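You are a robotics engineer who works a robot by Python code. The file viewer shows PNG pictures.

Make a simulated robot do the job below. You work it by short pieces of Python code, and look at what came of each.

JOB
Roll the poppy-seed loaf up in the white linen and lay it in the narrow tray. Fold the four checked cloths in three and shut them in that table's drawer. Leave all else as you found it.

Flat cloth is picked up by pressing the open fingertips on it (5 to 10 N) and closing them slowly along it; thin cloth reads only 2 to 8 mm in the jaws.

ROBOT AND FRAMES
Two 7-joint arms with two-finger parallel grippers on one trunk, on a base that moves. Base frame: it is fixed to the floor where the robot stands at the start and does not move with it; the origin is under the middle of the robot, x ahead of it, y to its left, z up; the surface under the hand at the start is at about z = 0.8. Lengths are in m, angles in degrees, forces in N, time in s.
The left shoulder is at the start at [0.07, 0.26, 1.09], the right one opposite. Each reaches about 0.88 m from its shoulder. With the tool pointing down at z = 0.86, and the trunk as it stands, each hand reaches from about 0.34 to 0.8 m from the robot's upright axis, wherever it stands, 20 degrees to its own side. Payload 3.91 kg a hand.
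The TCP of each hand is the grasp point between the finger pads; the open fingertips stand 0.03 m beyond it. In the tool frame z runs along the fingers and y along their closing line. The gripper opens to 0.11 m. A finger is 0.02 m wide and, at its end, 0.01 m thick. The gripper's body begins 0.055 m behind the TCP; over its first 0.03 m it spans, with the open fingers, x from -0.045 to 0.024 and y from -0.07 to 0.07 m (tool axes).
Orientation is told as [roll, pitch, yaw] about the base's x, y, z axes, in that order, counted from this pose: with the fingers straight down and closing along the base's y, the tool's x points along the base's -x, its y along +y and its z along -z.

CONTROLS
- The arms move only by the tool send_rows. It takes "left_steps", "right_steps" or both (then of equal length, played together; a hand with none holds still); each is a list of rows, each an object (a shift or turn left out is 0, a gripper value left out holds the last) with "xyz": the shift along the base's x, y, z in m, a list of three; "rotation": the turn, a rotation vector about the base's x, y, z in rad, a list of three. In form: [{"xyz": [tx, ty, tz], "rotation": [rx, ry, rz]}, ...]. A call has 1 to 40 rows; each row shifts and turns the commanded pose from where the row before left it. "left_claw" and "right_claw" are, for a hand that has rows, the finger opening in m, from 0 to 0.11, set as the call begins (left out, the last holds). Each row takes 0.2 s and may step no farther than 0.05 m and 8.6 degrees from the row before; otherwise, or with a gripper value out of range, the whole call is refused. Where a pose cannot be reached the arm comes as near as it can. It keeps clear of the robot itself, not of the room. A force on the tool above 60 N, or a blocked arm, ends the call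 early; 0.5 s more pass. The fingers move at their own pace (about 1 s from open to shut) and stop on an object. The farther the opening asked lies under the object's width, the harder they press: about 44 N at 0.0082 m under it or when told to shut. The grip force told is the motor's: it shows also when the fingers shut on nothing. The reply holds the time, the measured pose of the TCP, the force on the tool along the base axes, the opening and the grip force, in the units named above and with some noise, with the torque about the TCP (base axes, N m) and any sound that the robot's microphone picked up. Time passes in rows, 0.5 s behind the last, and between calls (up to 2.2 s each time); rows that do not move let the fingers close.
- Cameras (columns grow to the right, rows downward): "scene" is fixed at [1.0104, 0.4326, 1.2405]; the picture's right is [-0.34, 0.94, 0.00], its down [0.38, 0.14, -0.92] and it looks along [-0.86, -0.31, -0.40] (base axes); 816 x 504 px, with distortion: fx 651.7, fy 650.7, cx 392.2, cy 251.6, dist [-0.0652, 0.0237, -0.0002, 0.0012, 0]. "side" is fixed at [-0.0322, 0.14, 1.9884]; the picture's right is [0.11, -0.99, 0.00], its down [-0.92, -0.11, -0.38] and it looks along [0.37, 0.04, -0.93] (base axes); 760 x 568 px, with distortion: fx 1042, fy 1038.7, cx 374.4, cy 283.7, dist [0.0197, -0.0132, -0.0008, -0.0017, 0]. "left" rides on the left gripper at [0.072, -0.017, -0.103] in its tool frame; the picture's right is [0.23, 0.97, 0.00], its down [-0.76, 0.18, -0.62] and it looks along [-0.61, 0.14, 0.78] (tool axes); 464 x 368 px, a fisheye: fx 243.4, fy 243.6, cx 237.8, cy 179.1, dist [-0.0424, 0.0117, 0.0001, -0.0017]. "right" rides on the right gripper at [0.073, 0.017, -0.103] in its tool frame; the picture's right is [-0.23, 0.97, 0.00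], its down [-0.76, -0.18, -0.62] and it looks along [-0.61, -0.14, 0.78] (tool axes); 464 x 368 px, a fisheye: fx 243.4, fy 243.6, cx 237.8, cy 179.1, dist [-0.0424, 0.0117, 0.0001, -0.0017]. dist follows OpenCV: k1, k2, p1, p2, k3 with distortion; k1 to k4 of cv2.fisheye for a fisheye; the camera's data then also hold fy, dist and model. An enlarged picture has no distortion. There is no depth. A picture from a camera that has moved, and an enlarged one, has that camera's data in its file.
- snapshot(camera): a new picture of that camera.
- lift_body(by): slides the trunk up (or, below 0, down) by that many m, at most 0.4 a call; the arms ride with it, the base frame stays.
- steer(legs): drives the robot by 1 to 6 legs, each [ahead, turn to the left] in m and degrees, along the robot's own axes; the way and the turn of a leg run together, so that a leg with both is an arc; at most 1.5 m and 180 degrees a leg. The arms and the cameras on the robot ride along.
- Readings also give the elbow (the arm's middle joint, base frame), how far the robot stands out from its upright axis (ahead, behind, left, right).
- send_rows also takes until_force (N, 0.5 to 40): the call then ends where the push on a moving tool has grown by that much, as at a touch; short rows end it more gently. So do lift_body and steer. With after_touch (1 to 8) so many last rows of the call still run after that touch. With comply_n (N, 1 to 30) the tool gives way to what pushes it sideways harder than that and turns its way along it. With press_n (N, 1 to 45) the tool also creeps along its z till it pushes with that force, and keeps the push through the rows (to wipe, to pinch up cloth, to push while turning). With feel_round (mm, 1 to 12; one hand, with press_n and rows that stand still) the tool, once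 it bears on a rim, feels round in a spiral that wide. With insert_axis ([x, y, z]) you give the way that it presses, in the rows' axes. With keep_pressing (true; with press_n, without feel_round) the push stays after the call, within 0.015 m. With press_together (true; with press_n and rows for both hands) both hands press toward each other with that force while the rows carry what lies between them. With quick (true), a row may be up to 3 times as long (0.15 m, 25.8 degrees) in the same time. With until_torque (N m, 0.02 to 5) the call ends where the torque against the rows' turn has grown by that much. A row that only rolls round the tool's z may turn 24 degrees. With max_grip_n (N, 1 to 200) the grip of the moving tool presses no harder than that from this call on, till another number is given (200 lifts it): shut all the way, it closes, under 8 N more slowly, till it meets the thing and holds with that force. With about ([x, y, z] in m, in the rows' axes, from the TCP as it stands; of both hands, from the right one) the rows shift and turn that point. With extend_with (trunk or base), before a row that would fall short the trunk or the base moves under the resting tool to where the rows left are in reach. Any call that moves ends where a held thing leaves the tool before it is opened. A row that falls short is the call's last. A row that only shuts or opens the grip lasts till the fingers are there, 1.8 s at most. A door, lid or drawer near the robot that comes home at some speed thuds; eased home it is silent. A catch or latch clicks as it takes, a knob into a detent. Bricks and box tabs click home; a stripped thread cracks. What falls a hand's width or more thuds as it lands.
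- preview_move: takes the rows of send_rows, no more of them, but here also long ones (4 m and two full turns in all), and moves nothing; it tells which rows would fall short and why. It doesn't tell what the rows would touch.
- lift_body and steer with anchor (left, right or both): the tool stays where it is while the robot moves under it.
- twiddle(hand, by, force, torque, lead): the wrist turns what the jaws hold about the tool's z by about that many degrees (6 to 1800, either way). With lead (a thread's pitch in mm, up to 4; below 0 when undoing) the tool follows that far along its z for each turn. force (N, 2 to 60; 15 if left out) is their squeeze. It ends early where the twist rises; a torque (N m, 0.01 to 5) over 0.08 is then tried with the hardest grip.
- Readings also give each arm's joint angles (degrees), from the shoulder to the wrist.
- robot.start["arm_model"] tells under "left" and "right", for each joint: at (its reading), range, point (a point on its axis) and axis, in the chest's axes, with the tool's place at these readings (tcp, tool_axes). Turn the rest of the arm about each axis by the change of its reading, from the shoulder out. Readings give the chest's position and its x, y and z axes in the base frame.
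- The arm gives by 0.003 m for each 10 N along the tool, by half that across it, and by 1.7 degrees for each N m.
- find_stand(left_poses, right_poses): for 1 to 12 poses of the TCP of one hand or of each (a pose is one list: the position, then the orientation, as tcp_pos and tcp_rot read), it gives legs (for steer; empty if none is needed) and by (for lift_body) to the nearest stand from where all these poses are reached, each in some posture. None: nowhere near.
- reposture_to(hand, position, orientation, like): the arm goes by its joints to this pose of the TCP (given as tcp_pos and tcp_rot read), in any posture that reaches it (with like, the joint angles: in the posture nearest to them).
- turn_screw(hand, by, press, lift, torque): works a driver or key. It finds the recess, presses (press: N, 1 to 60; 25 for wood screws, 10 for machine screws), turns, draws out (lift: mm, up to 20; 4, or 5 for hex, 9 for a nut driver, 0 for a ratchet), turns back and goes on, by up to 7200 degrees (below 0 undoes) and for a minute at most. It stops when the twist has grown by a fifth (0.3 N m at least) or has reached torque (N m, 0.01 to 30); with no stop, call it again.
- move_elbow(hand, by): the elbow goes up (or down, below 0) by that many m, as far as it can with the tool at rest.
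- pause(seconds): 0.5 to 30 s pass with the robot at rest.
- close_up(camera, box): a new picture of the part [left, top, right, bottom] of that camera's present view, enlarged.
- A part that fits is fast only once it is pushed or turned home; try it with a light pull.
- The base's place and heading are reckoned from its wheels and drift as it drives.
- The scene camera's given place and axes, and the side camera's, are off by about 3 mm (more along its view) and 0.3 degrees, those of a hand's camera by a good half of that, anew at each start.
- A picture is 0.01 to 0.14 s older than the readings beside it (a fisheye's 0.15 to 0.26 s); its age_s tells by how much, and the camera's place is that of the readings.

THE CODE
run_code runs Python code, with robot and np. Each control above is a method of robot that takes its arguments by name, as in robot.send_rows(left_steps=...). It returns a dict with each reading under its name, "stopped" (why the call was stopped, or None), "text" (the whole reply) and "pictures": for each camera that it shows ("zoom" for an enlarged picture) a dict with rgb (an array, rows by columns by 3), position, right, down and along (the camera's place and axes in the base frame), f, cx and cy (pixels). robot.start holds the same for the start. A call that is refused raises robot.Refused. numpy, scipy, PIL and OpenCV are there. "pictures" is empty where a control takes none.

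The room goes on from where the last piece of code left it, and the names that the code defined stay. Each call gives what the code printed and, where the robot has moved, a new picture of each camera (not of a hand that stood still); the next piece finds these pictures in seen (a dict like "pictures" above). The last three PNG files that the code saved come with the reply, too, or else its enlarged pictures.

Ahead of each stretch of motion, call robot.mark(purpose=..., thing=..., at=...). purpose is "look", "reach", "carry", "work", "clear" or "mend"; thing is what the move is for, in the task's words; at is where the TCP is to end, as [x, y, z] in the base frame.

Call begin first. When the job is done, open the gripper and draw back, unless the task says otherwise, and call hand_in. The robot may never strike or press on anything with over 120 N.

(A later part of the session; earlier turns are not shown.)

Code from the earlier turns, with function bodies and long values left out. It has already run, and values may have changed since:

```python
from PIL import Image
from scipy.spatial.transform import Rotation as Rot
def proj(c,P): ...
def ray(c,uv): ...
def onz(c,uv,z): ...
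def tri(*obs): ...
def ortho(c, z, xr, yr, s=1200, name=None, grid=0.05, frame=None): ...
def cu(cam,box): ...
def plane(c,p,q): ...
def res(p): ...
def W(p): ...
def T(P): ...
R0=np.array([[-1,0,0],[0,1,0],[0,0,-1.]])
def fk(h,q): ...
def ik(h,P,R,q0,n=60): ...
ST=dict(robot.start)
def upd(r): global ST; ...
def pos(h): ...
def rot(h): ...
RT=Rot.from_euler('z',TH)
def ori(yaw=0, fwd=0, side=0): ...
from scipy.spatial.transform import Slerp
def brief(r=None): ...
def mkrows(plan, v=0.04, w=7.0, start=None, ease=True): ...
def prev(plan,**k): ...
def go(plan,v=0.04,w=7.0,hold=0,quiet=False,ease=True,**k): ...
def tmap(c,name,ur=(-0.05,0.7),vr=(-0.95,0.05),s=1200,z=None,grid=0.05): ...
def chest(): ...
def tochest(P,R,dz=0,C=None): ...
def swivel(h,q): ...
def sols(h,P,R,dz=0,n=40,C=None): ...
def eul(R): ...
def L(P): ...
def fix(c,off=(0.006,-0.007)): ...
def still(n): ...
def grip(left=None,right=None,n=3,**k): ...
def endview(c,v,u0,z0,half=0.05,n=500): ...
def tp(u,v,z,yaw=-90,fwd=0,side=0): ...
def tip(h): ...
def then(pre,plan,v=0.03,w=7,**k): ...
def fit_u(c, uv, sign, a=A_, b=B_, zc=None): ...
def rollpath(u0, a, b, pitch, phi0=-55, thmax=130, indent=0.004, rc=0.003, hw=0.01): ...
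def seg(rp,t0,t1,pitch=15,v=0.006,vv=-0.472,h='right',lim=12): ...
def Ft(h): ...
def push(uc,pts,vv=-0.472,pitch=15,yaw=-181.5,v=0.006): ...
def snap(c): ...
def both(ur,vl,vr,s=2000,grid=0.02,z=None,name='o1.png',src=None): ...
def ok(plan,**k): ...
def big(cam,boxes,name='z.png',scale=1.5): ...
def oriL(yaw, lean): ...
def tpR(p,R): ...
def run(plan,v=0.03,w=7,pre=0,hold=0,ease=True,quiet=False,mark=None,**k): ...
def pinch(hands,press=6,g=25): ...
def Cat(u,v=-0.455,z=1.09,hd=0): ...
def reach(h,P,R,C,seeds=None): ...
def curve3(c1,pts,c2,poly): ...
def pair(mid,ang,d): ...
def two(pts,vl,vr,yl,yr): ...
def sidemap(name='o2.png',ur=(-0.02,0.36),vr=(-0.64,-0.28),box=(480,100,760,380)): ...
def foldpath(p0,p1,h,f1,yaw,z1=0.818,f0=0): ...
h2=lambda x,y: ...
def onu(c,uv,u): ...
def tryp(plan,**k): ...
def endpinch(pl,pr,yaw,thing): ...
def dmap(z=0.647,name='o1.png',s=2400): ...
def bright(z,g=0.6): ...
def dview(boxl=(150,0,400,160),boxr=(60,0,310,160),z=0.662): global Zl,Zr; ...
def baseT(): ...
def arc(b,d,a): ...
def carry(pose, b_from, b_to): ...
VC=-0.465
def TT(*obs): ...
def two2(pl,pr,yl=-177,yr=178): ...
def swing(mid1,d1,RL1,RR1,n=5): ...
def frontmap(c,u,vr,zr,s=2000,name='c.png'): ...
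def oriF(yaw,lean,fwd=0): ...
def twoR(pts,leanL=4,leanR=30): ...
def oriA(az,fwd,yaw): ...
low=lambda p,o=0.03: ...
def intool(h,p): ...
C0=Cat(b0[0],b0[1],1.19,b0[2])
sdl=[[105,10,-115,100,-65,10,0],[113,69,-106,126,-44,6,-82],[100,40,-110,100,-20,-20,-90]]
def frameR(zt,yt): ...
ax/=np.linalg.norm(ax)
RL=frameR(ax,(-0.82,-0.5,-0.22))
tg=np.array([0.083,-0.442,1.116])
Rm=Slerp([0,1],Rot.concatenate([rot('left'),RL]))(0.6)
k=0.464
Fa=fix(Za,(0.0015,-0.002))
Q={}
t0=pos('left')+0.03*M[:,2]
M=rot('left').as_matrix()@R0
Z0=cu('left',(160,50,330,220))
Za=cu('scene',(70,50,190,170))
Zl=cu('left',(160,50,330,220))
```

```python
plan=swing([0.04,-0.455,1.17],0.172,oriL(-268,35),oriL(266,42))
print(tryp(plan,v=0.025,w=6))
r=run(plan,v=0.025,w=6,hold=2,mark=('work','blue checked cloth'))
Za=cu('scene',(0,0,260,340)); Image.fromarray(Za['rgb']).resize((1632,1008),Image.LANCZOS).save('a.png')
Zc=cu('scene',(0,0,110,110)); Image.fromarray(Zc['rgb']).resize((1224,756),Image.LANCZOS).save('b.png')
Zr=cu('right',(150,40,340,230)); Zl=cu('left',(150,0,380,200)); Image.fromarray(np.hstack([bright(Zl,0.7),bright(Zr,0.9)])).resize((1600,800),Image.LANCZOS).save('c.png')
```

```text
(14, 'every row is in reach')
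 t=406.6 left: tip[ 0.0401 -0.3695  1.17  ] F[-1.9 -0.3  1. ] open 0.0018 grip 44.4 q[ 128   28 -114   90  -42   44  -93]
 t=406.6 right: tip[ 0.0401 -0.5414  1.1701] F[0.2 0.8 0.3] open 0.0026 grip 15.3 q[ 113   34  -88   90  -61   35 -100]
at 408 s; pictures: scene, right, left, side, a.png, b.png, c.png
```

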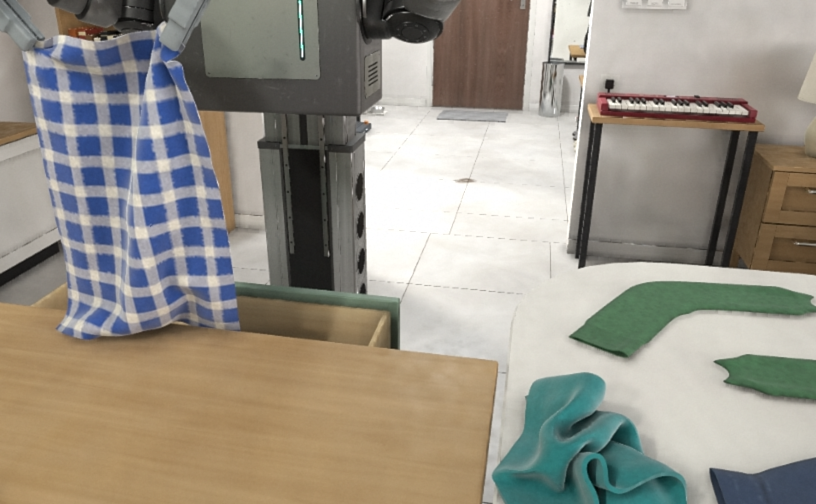

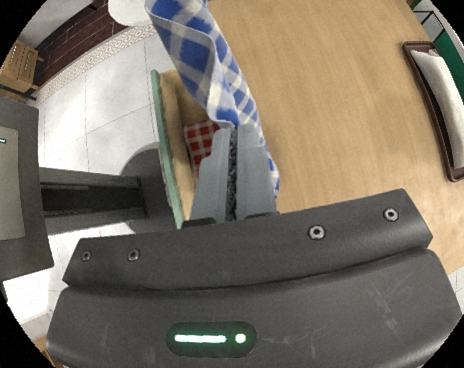

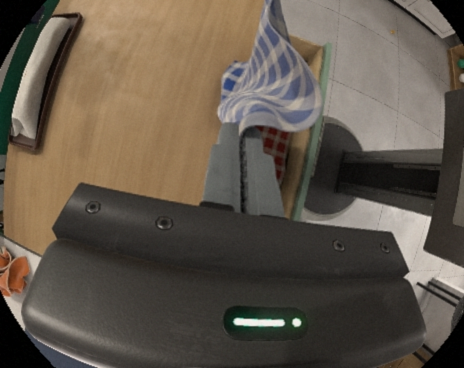

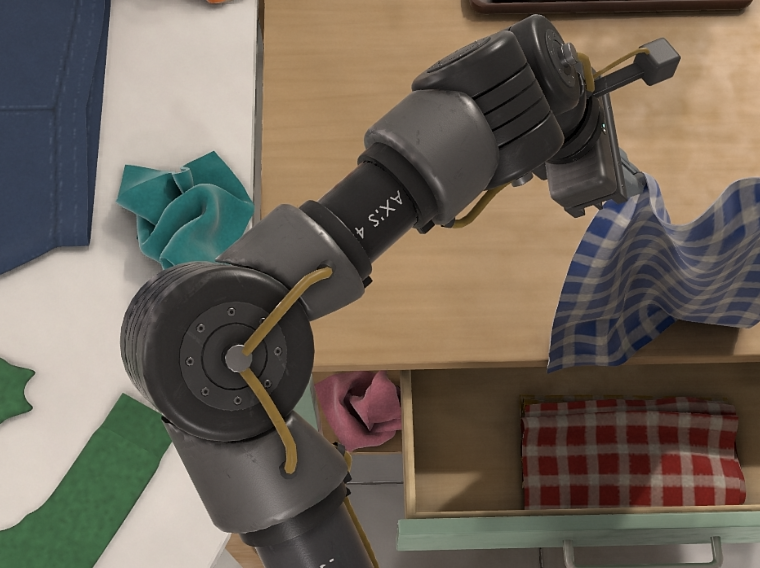

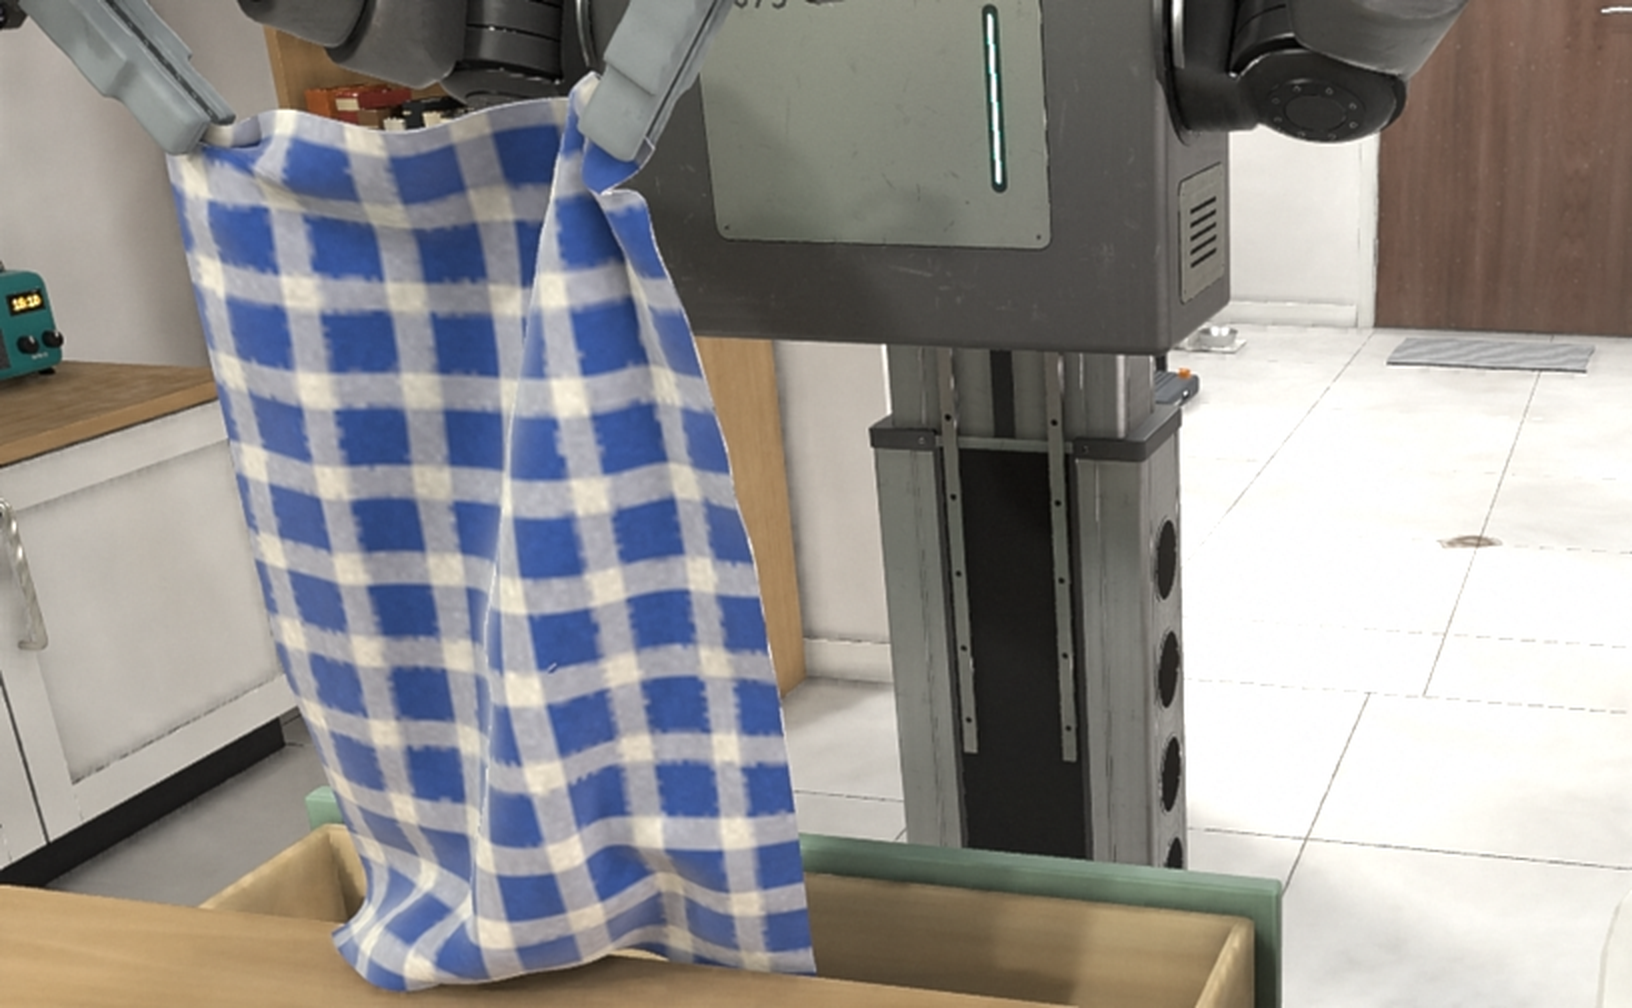

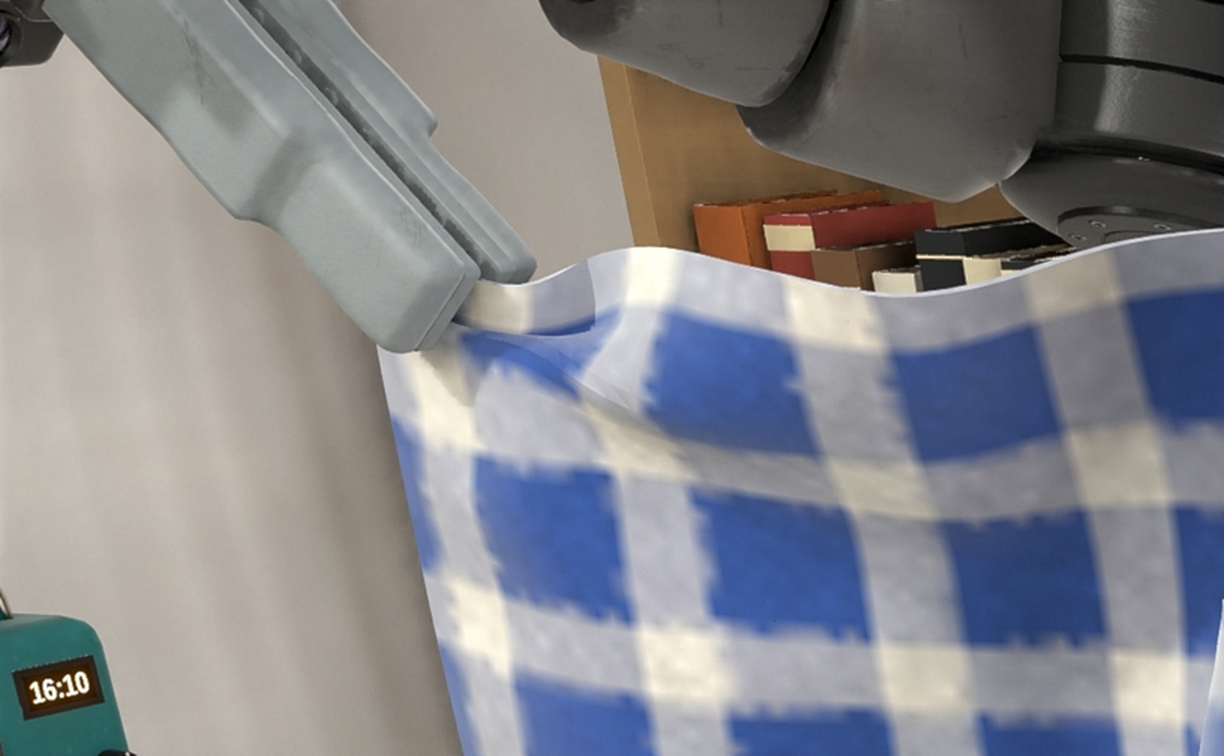

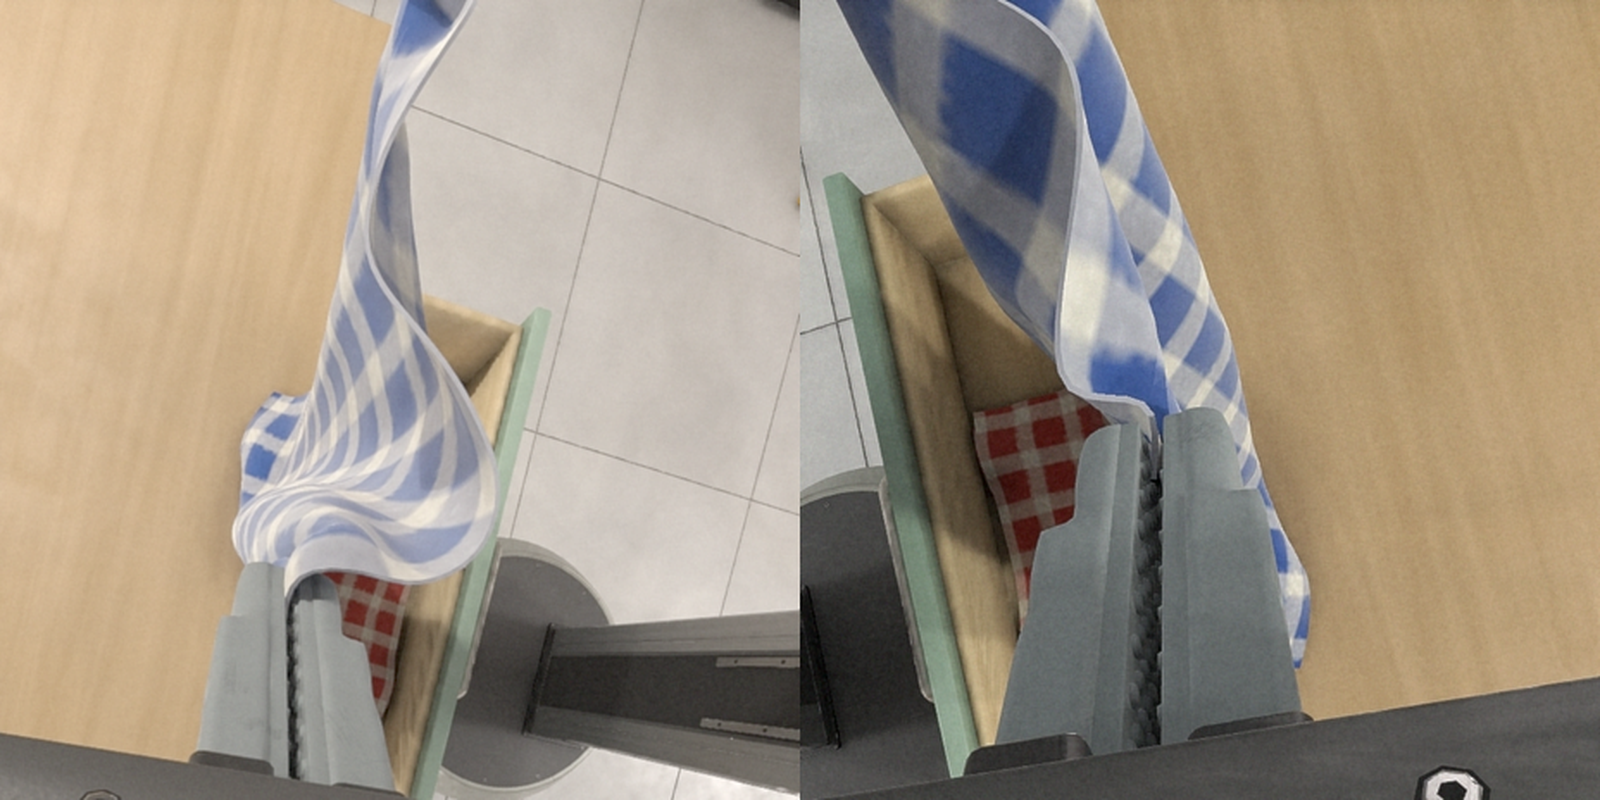

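```python
vl,vr=VC+0.122,VC-0.122
plan={'left':[tpR([0.0,vl-0.008,1.19],oriL(-270,25)),tpR([-0.035,vl,1.165],oriL(-270,14)),tpR([-0.022,vl,1.11],oriL(-270,2))],
      'right':[tpR([0.0,vr+0.012,1.19],oriL(269,42)),tpR([-0.035,vr,1.165],oriL(270,40)),tpR([-0.022,vr,1.11],oriL(270,38))]}
r=run(plan,v=0.018,w=5,hold=2,mark=('carry','blue checked cloth'))
Zc=cu('scene',(0,40,300,350)); frontmap(Zc,-0.02,(-0.66,-0.28),(0.72,1.16),name='a.png')
Zb=cu('side',(500,300,760,510)); Image.fromarray(bright(Zb,0.7)).resize((1140,852),Image.LANCZOS).save('b.png')
```

```text
t=410.8 left: tip[-0.0223 -0.3423  1.1102] F[-0.7 -0.6 -0.6] open 0.0018 grip 44.0 q[ 137   12 -123   99  -58   42  -93]
 t=410.8 right: tip[-0.0227 -0.5867  1.1106] F[0.1 0.9 0.2] open 0.0026 grip 15.6 q[ 110   43  -89  107  -61   32 -101]
at 411 s; pictures: scene, right, left, side, a.png, b.png
```

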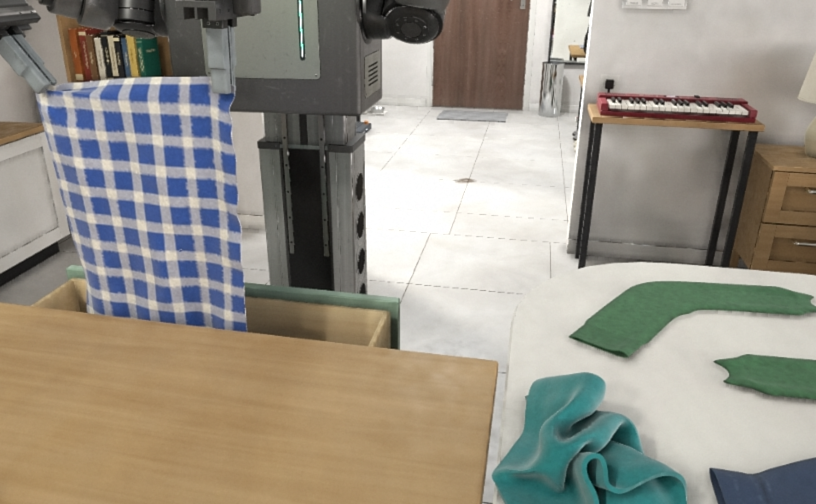

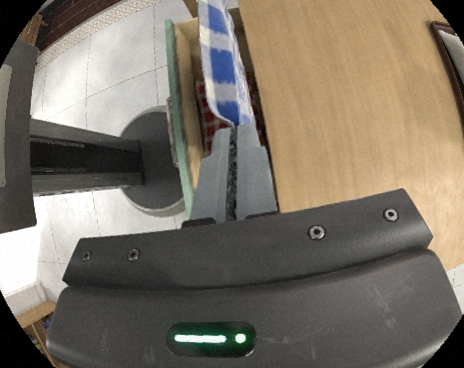

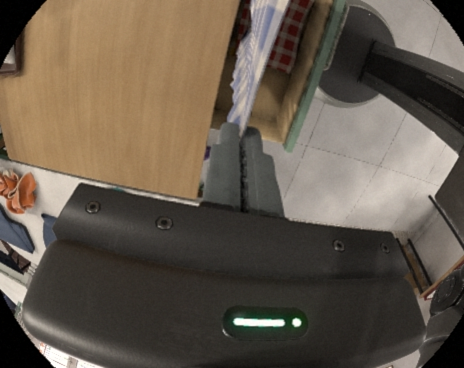

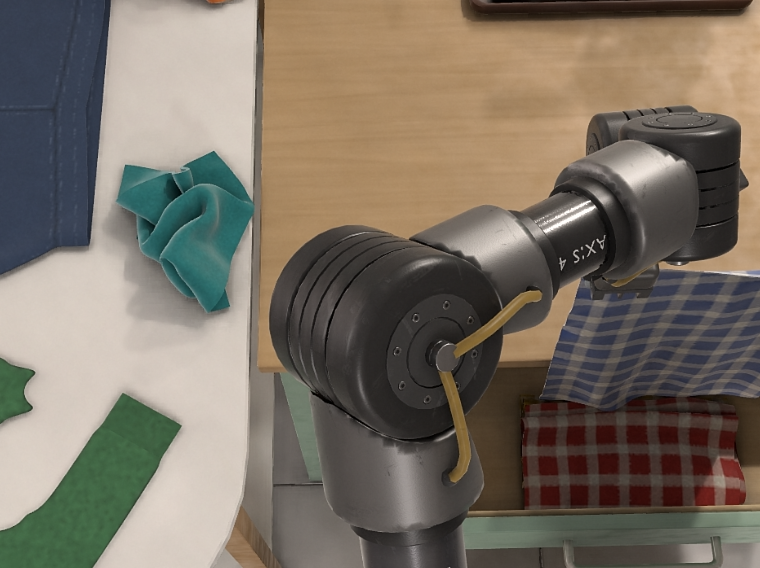

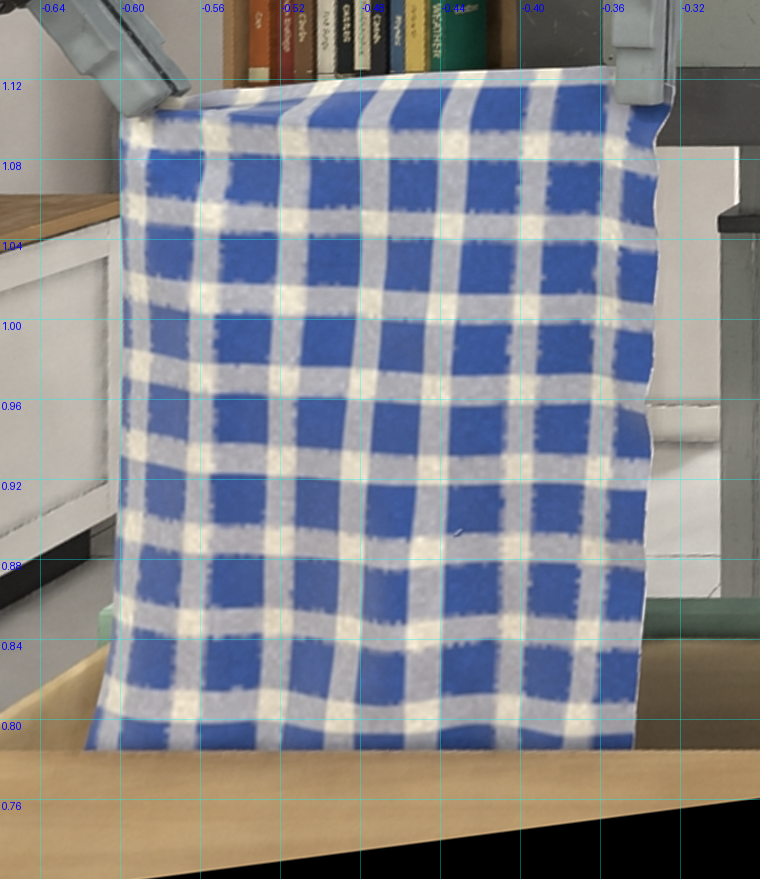

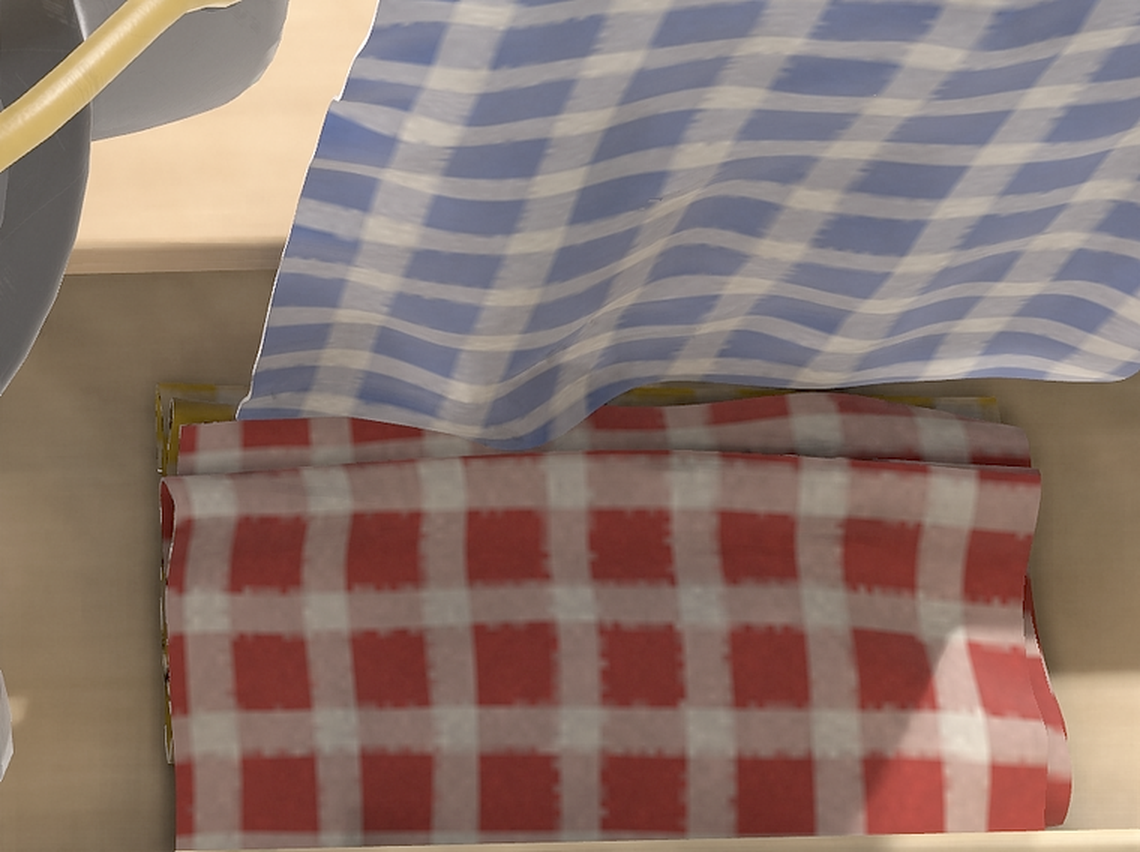

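```python
Fb=fix(Zb)
for px in [(238,418),(530,450),(800,388),(1120,380)]:
    print([onz(Fb,(px[0]/1.5,px[1]/1.5),z).round(3).tolist() and T(onz(Fb,(px[0]/1.5,px[1]/1.5),z)).round(3).tolist() for z in (0.71,0.75)])
Fs=fix(Zc,(0.0015,-0.002))
for z in (0.96,0.88,0.80):
    p=np.array([-0.02,-0.362,z+0.003]); print(z,proj(Fb,W(p))*1.5)
Zl=cu('left',(200,0,320,130)); Image.fromarray(bright(Zl,0.7)).resize((1000,1000),Image.LANCZOS).save('c.png')
print(Za['rgb'].shape)
```

```text
[[-0.028, -0.355, 0.71], [-0.039, -0.348, 0.75]]
[[-0.041, -0.445, 0.71], [-0.051, -0.435, 0.75]]
[[-0.023, -0.532, 0.71], [-0.034, -0.519, 0.75]]
[[-0.023, -0.632, 0.71], [-0.034, -0.617, 0.75]]
0.96 [407.6179 121.618 ]
0.88 [354.0202 218.9556]
0.8 [306.8547 304.6116]
(504, 816, 3)
at 414 s; pictures: c.png
```

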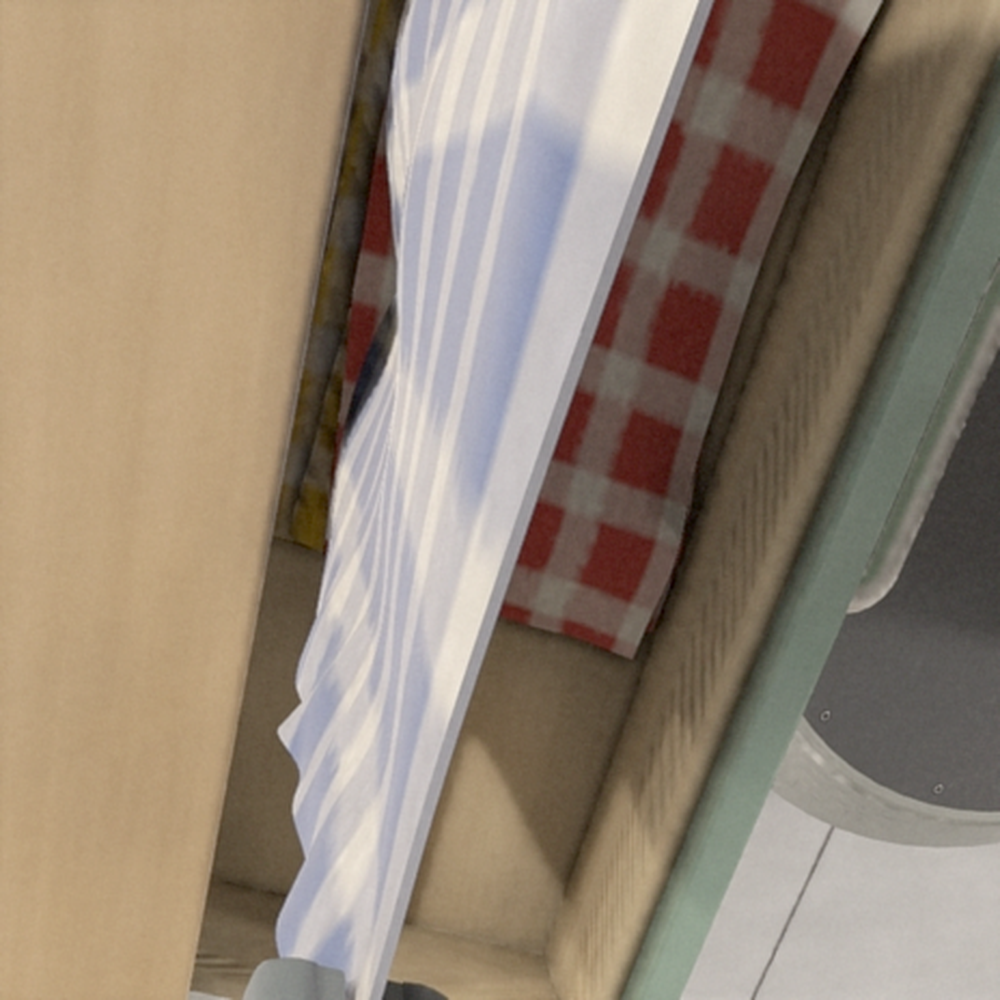

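```python
DZ=-0.009; vl,vr=VC+0.125,VC-0.119
r=run(twoR([(-0.009,1.092,0),(-0.006,1.072,0)],2,36),v=0.012,mark=('work','blue checked cloth'))
if r: r=run(twoR([(-0.06,1.066,0),(-0.11,1.048,0),(-0.142,1.015,0)],2,34),v=0.028,ease=False)
Zl=cu('left',(150,0,400,160)); Zr=cu('right',(120,0,370,170))
Image.fromarray(np.hstack([bright(Zl),bright(Zr)])).resize((1670,835),Image.LANCZOS).save('z1.png')
both((-0.19,0.04),(-0.62,-0.29),(-0.64,-0.31),s=2400,z=0.678,src={'left':dict(Zl,rgb=bright(Zl)),'right':dict(Zr,rgb=bright(Zr))})
Zc=cu('scene',(60,90,160,170)); Image.fromarray(Zc['rgb']).save('a.png')
```

```text
t=415.3 left: tip[-0.0056 -0.3402  1.072 ] F[-0.5 -0.  -0.5] open 0.0018 grip 45.0 q[ 133   11 -126   98  -56   38  -94]
 t=415.3 right: tip[-0.0054 -0.5839  1.0618] F[0.2 1.1 0.2] open 0.0026 grip 15.4 q[ 106   42  -91  105  -60   27 -104]
 t=417.2 left: tip[-0.1424 -0.3406  1.0152] F[-0.4 -0.7 -0.2] open 0.0018 grip 44.9 q[ 131   16 -117  130  -52   21  -67]
 t=417.2 right: tip[-0.1423 -0.5842  1.0069] F[0.3 1.2 0.2] open 0.0026 grip 15.6 q[101  50 -89 137 -56  11 -86]
at 418 s; pictures: scene, right, left, side, z1.png, o1.png, a.png
```

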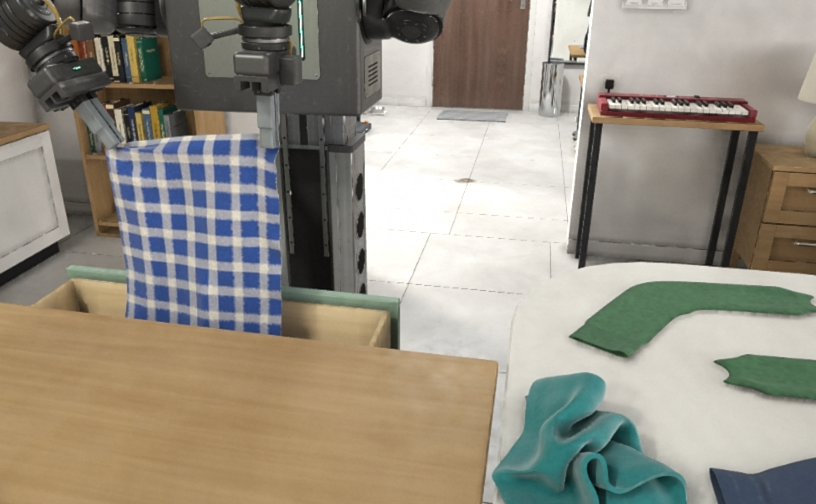

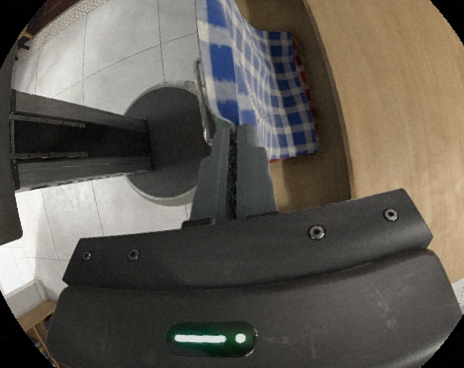

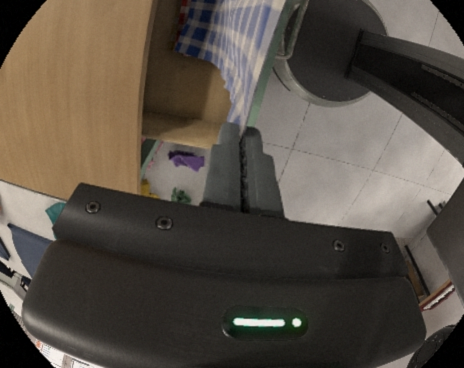

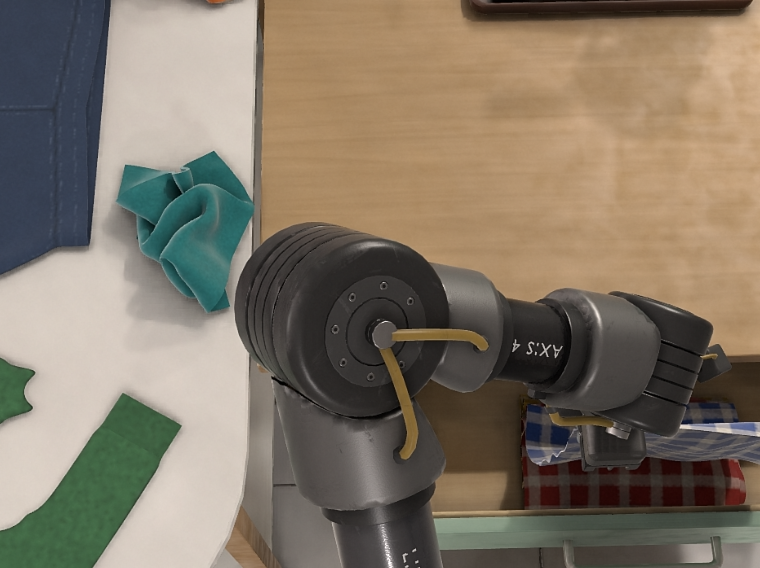

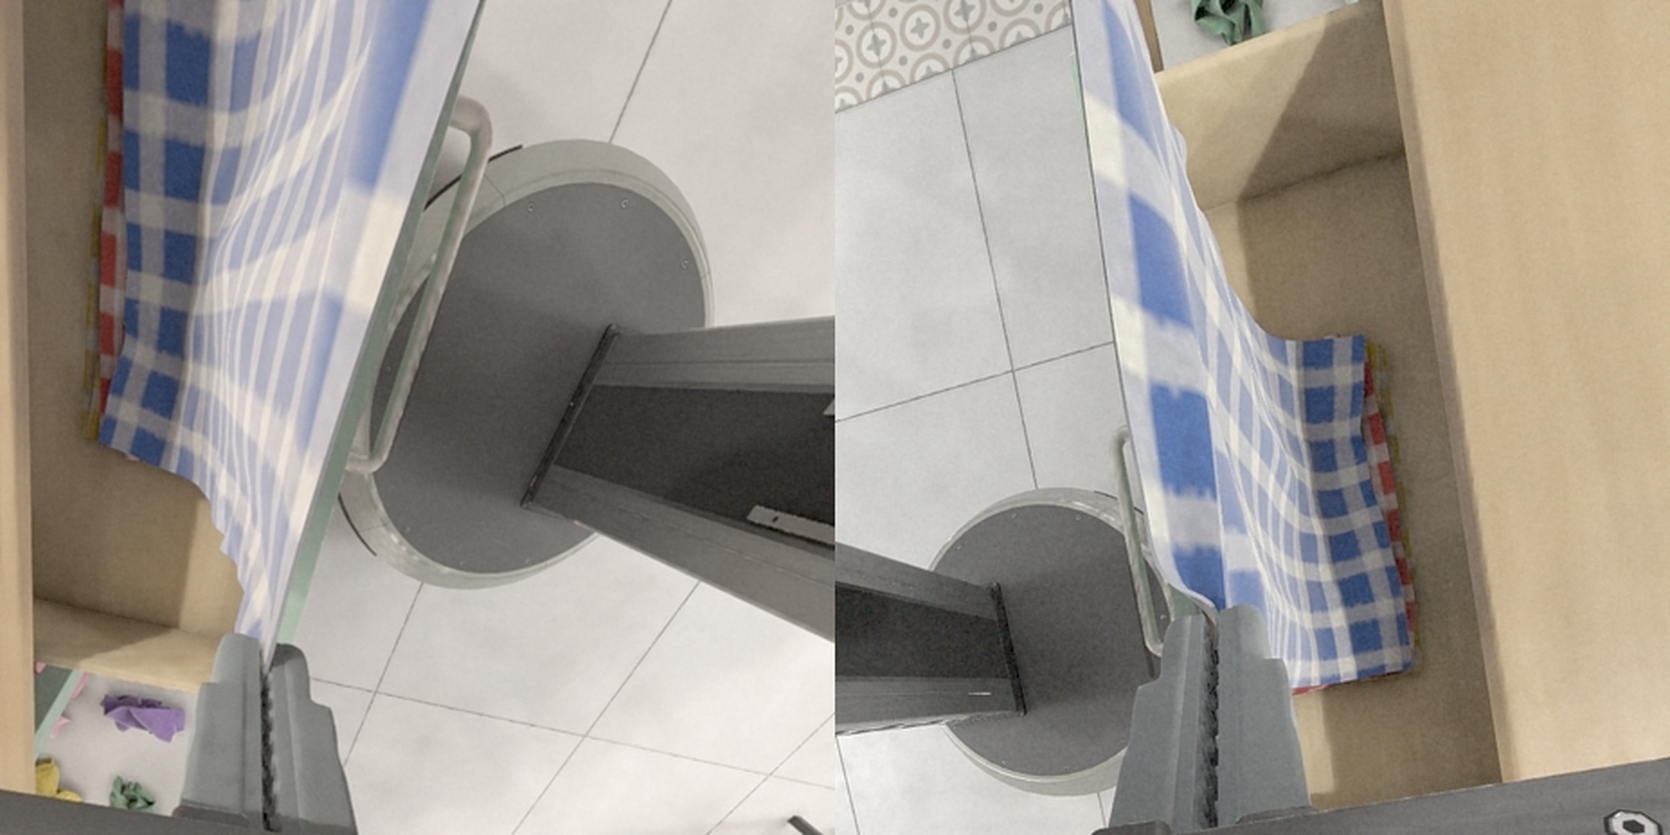

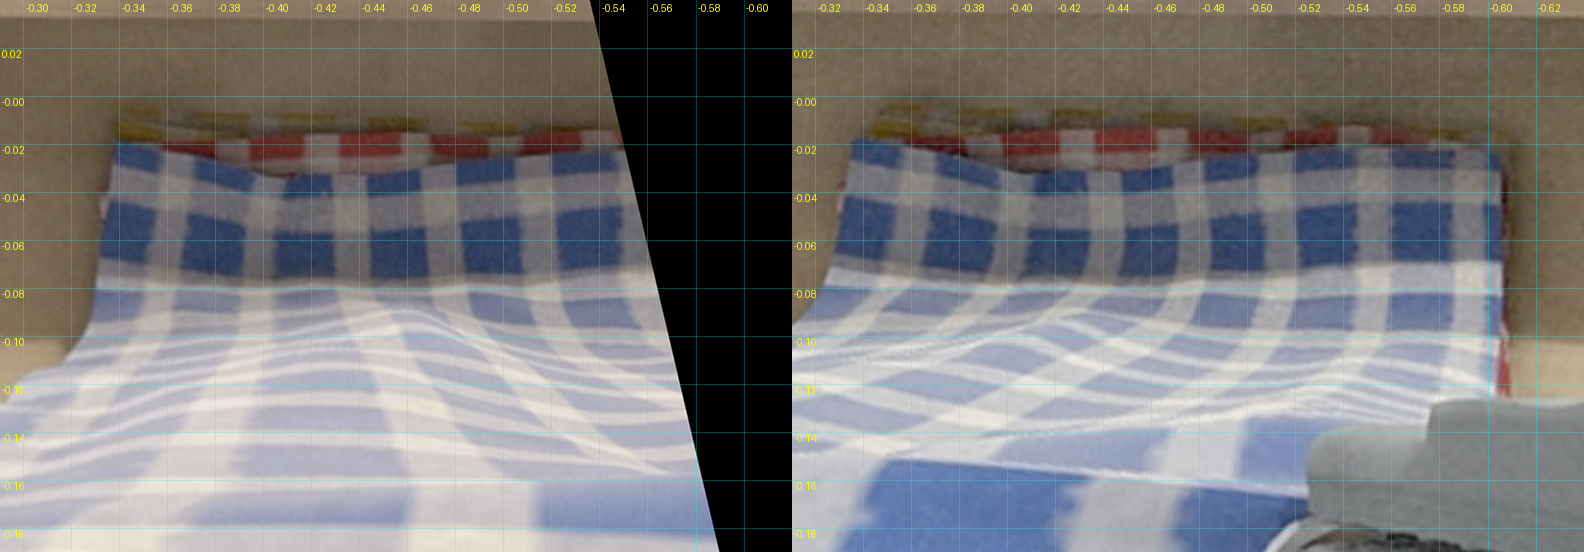

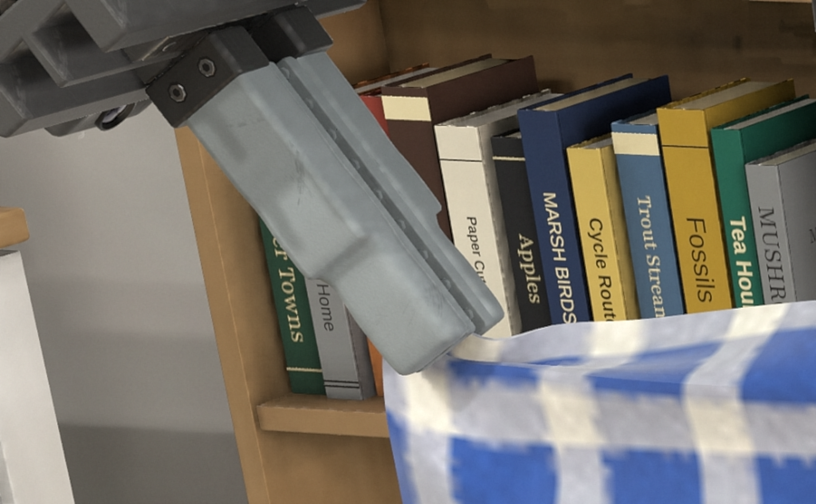

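```python
r=run(twoR([(-0.158,0.985,0),(-0.162,0.963,0),(-0.151,0.948,0),(-0.11,0.921,5),(-0.062,0.872,12),(-0.022,0.83,18),(-0.022,0.80,20)],2,32),v=0.018,mark=('work','blue checked cloth'))
Zb=cu('side',(500,340,760,530)); Image.fromarray(bright(Zb,0.7)).resize((1140,852),Image.LANCZOS).save('b.png')
src={h:dict(s,rgb=bright(s)) for h,s in (('left',snap('left')),('right',snap('right')))}
both((-0.19,0.04),(-0.62,-0.29),(-0.64,-0.31),s=2400,z=0.68,src=src)
```

```text
t=422.2 left: tip[-0.0217 -0.3398  0.7998] F[-0.8 -0.7 -0.3] open 0.0018 grip 43.7 q[  98   11 -128  112  -54  -25  -83]
 t=422.2 right: tip[-0.0221 -0.5836  0.7905] F[0.2 0.9 0.4] open 0.0026 grip 15.8 q[  71   44  -98  112  -36  -19 -134]
at 422 s; pictures: scene, right, left, side, b.png, o1.png
```

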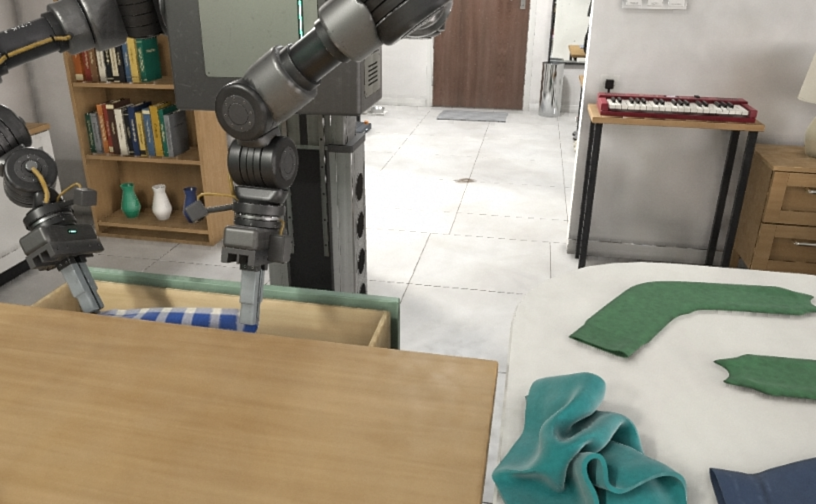

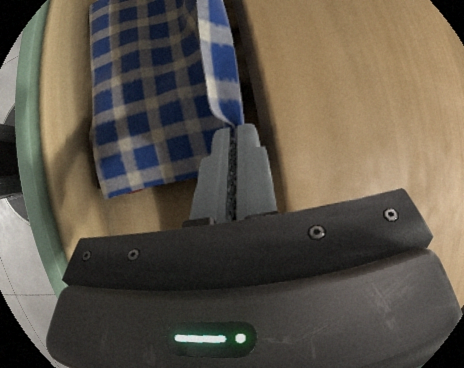

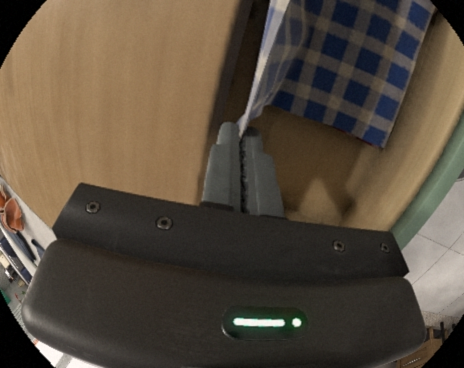

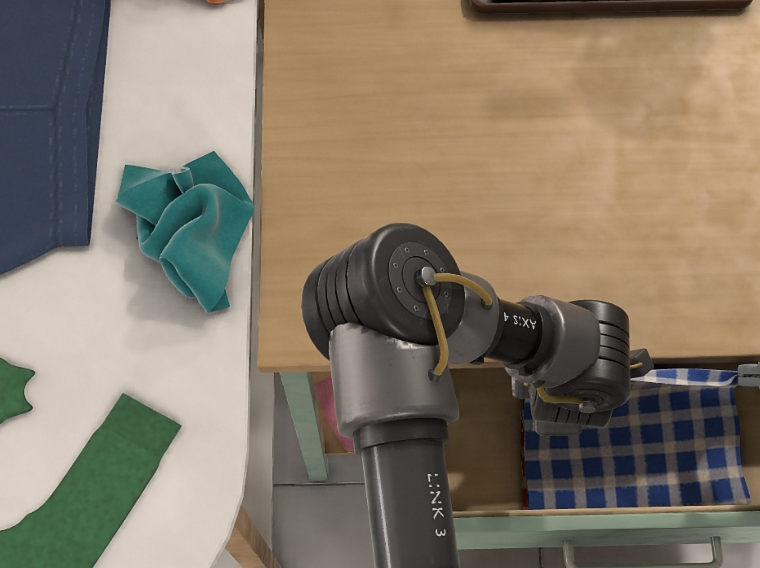

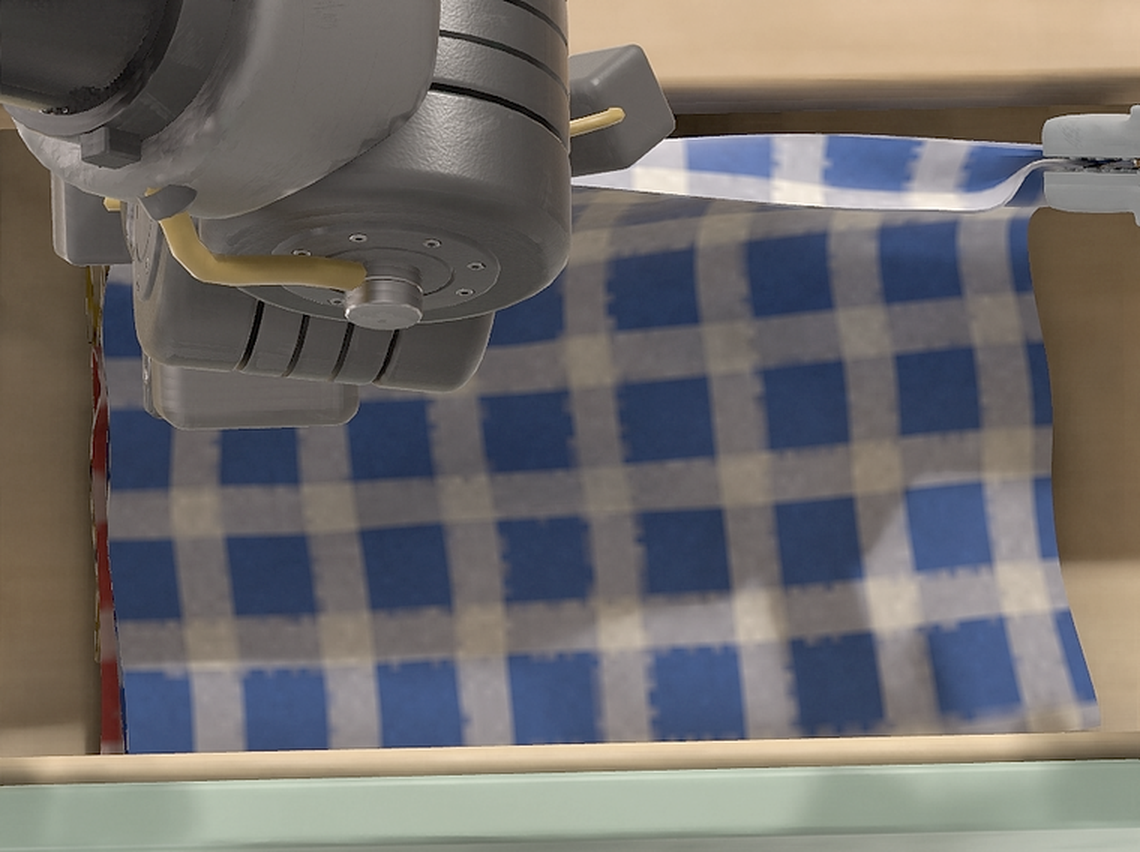

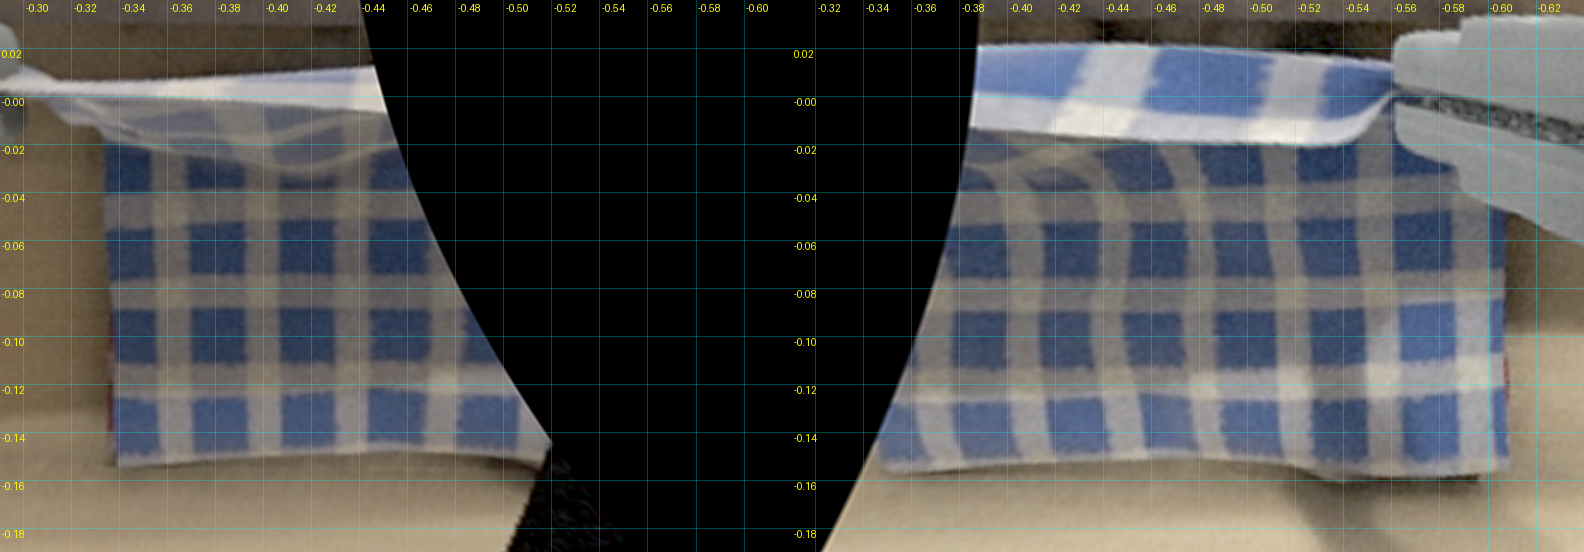

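```python
plan={'left':[tpR([-0.032,vl,0.781],oriF(-270,2,16)),tpR([-0.066,vl,0.752],oriF(-270,2,9)),tpR([-0.108,vl,0.723],oriF(-270,2,1)),tpR([-0.139,vl,0.701],oriF(-270,2,-3))],
      'right':[tpR([-0.032,vr,0.773],oriF(271,31,16)),tpR([-0.063,vr,0.747],oriF(278,27,9)),tpR([-0.103,vr,0.721],oriF(290,20,2)),tpR([-0.133,vr,0.702],oriF(301,15,0))]}
print(tryp(plan,v=0.014))
r=run(plan,v=0.014,mark=('work','blue checked cloth'))
Zb=cu('side',(500,340,760,530)); Image.fromarray(bright(Zb,0.7)).resize((1140,852),Image.LANCZOS).save('b.png')
src={h:dict(s,rgb=bright(s)) for h,s in (('left',snap('left')),('right',snap('right')))}
Image.fromarray(np.hstack([src['left']['rgb'],src['right']['rgb']])).resize((1856,736),Image.LANCZOS).save('c.png')
both((-0.19,0.04),(-0.62,-0.29),(-0.64,-0.31),s=2400,z=0.686,src=src)
```

```text
(12, 'every row is in reach')
 t=425.2 left: tip[-0.1391 -0.3399  0.701 ] F[-0.4 -0.8  0. ] open 0.0018 grip 44.3 q[  83   12 -125  108  -54  -15  -87]
 t=425.2 right: tip[-0.1332 -0.5839  0.7023] F[0.4 0.8 0.2] open 0.0025 grip 15.6 q[  74   28 -110  106  -56  -11 -138]
at 426 s; pictures: scene, right, left, side, b.png, c.png, o1.png
```

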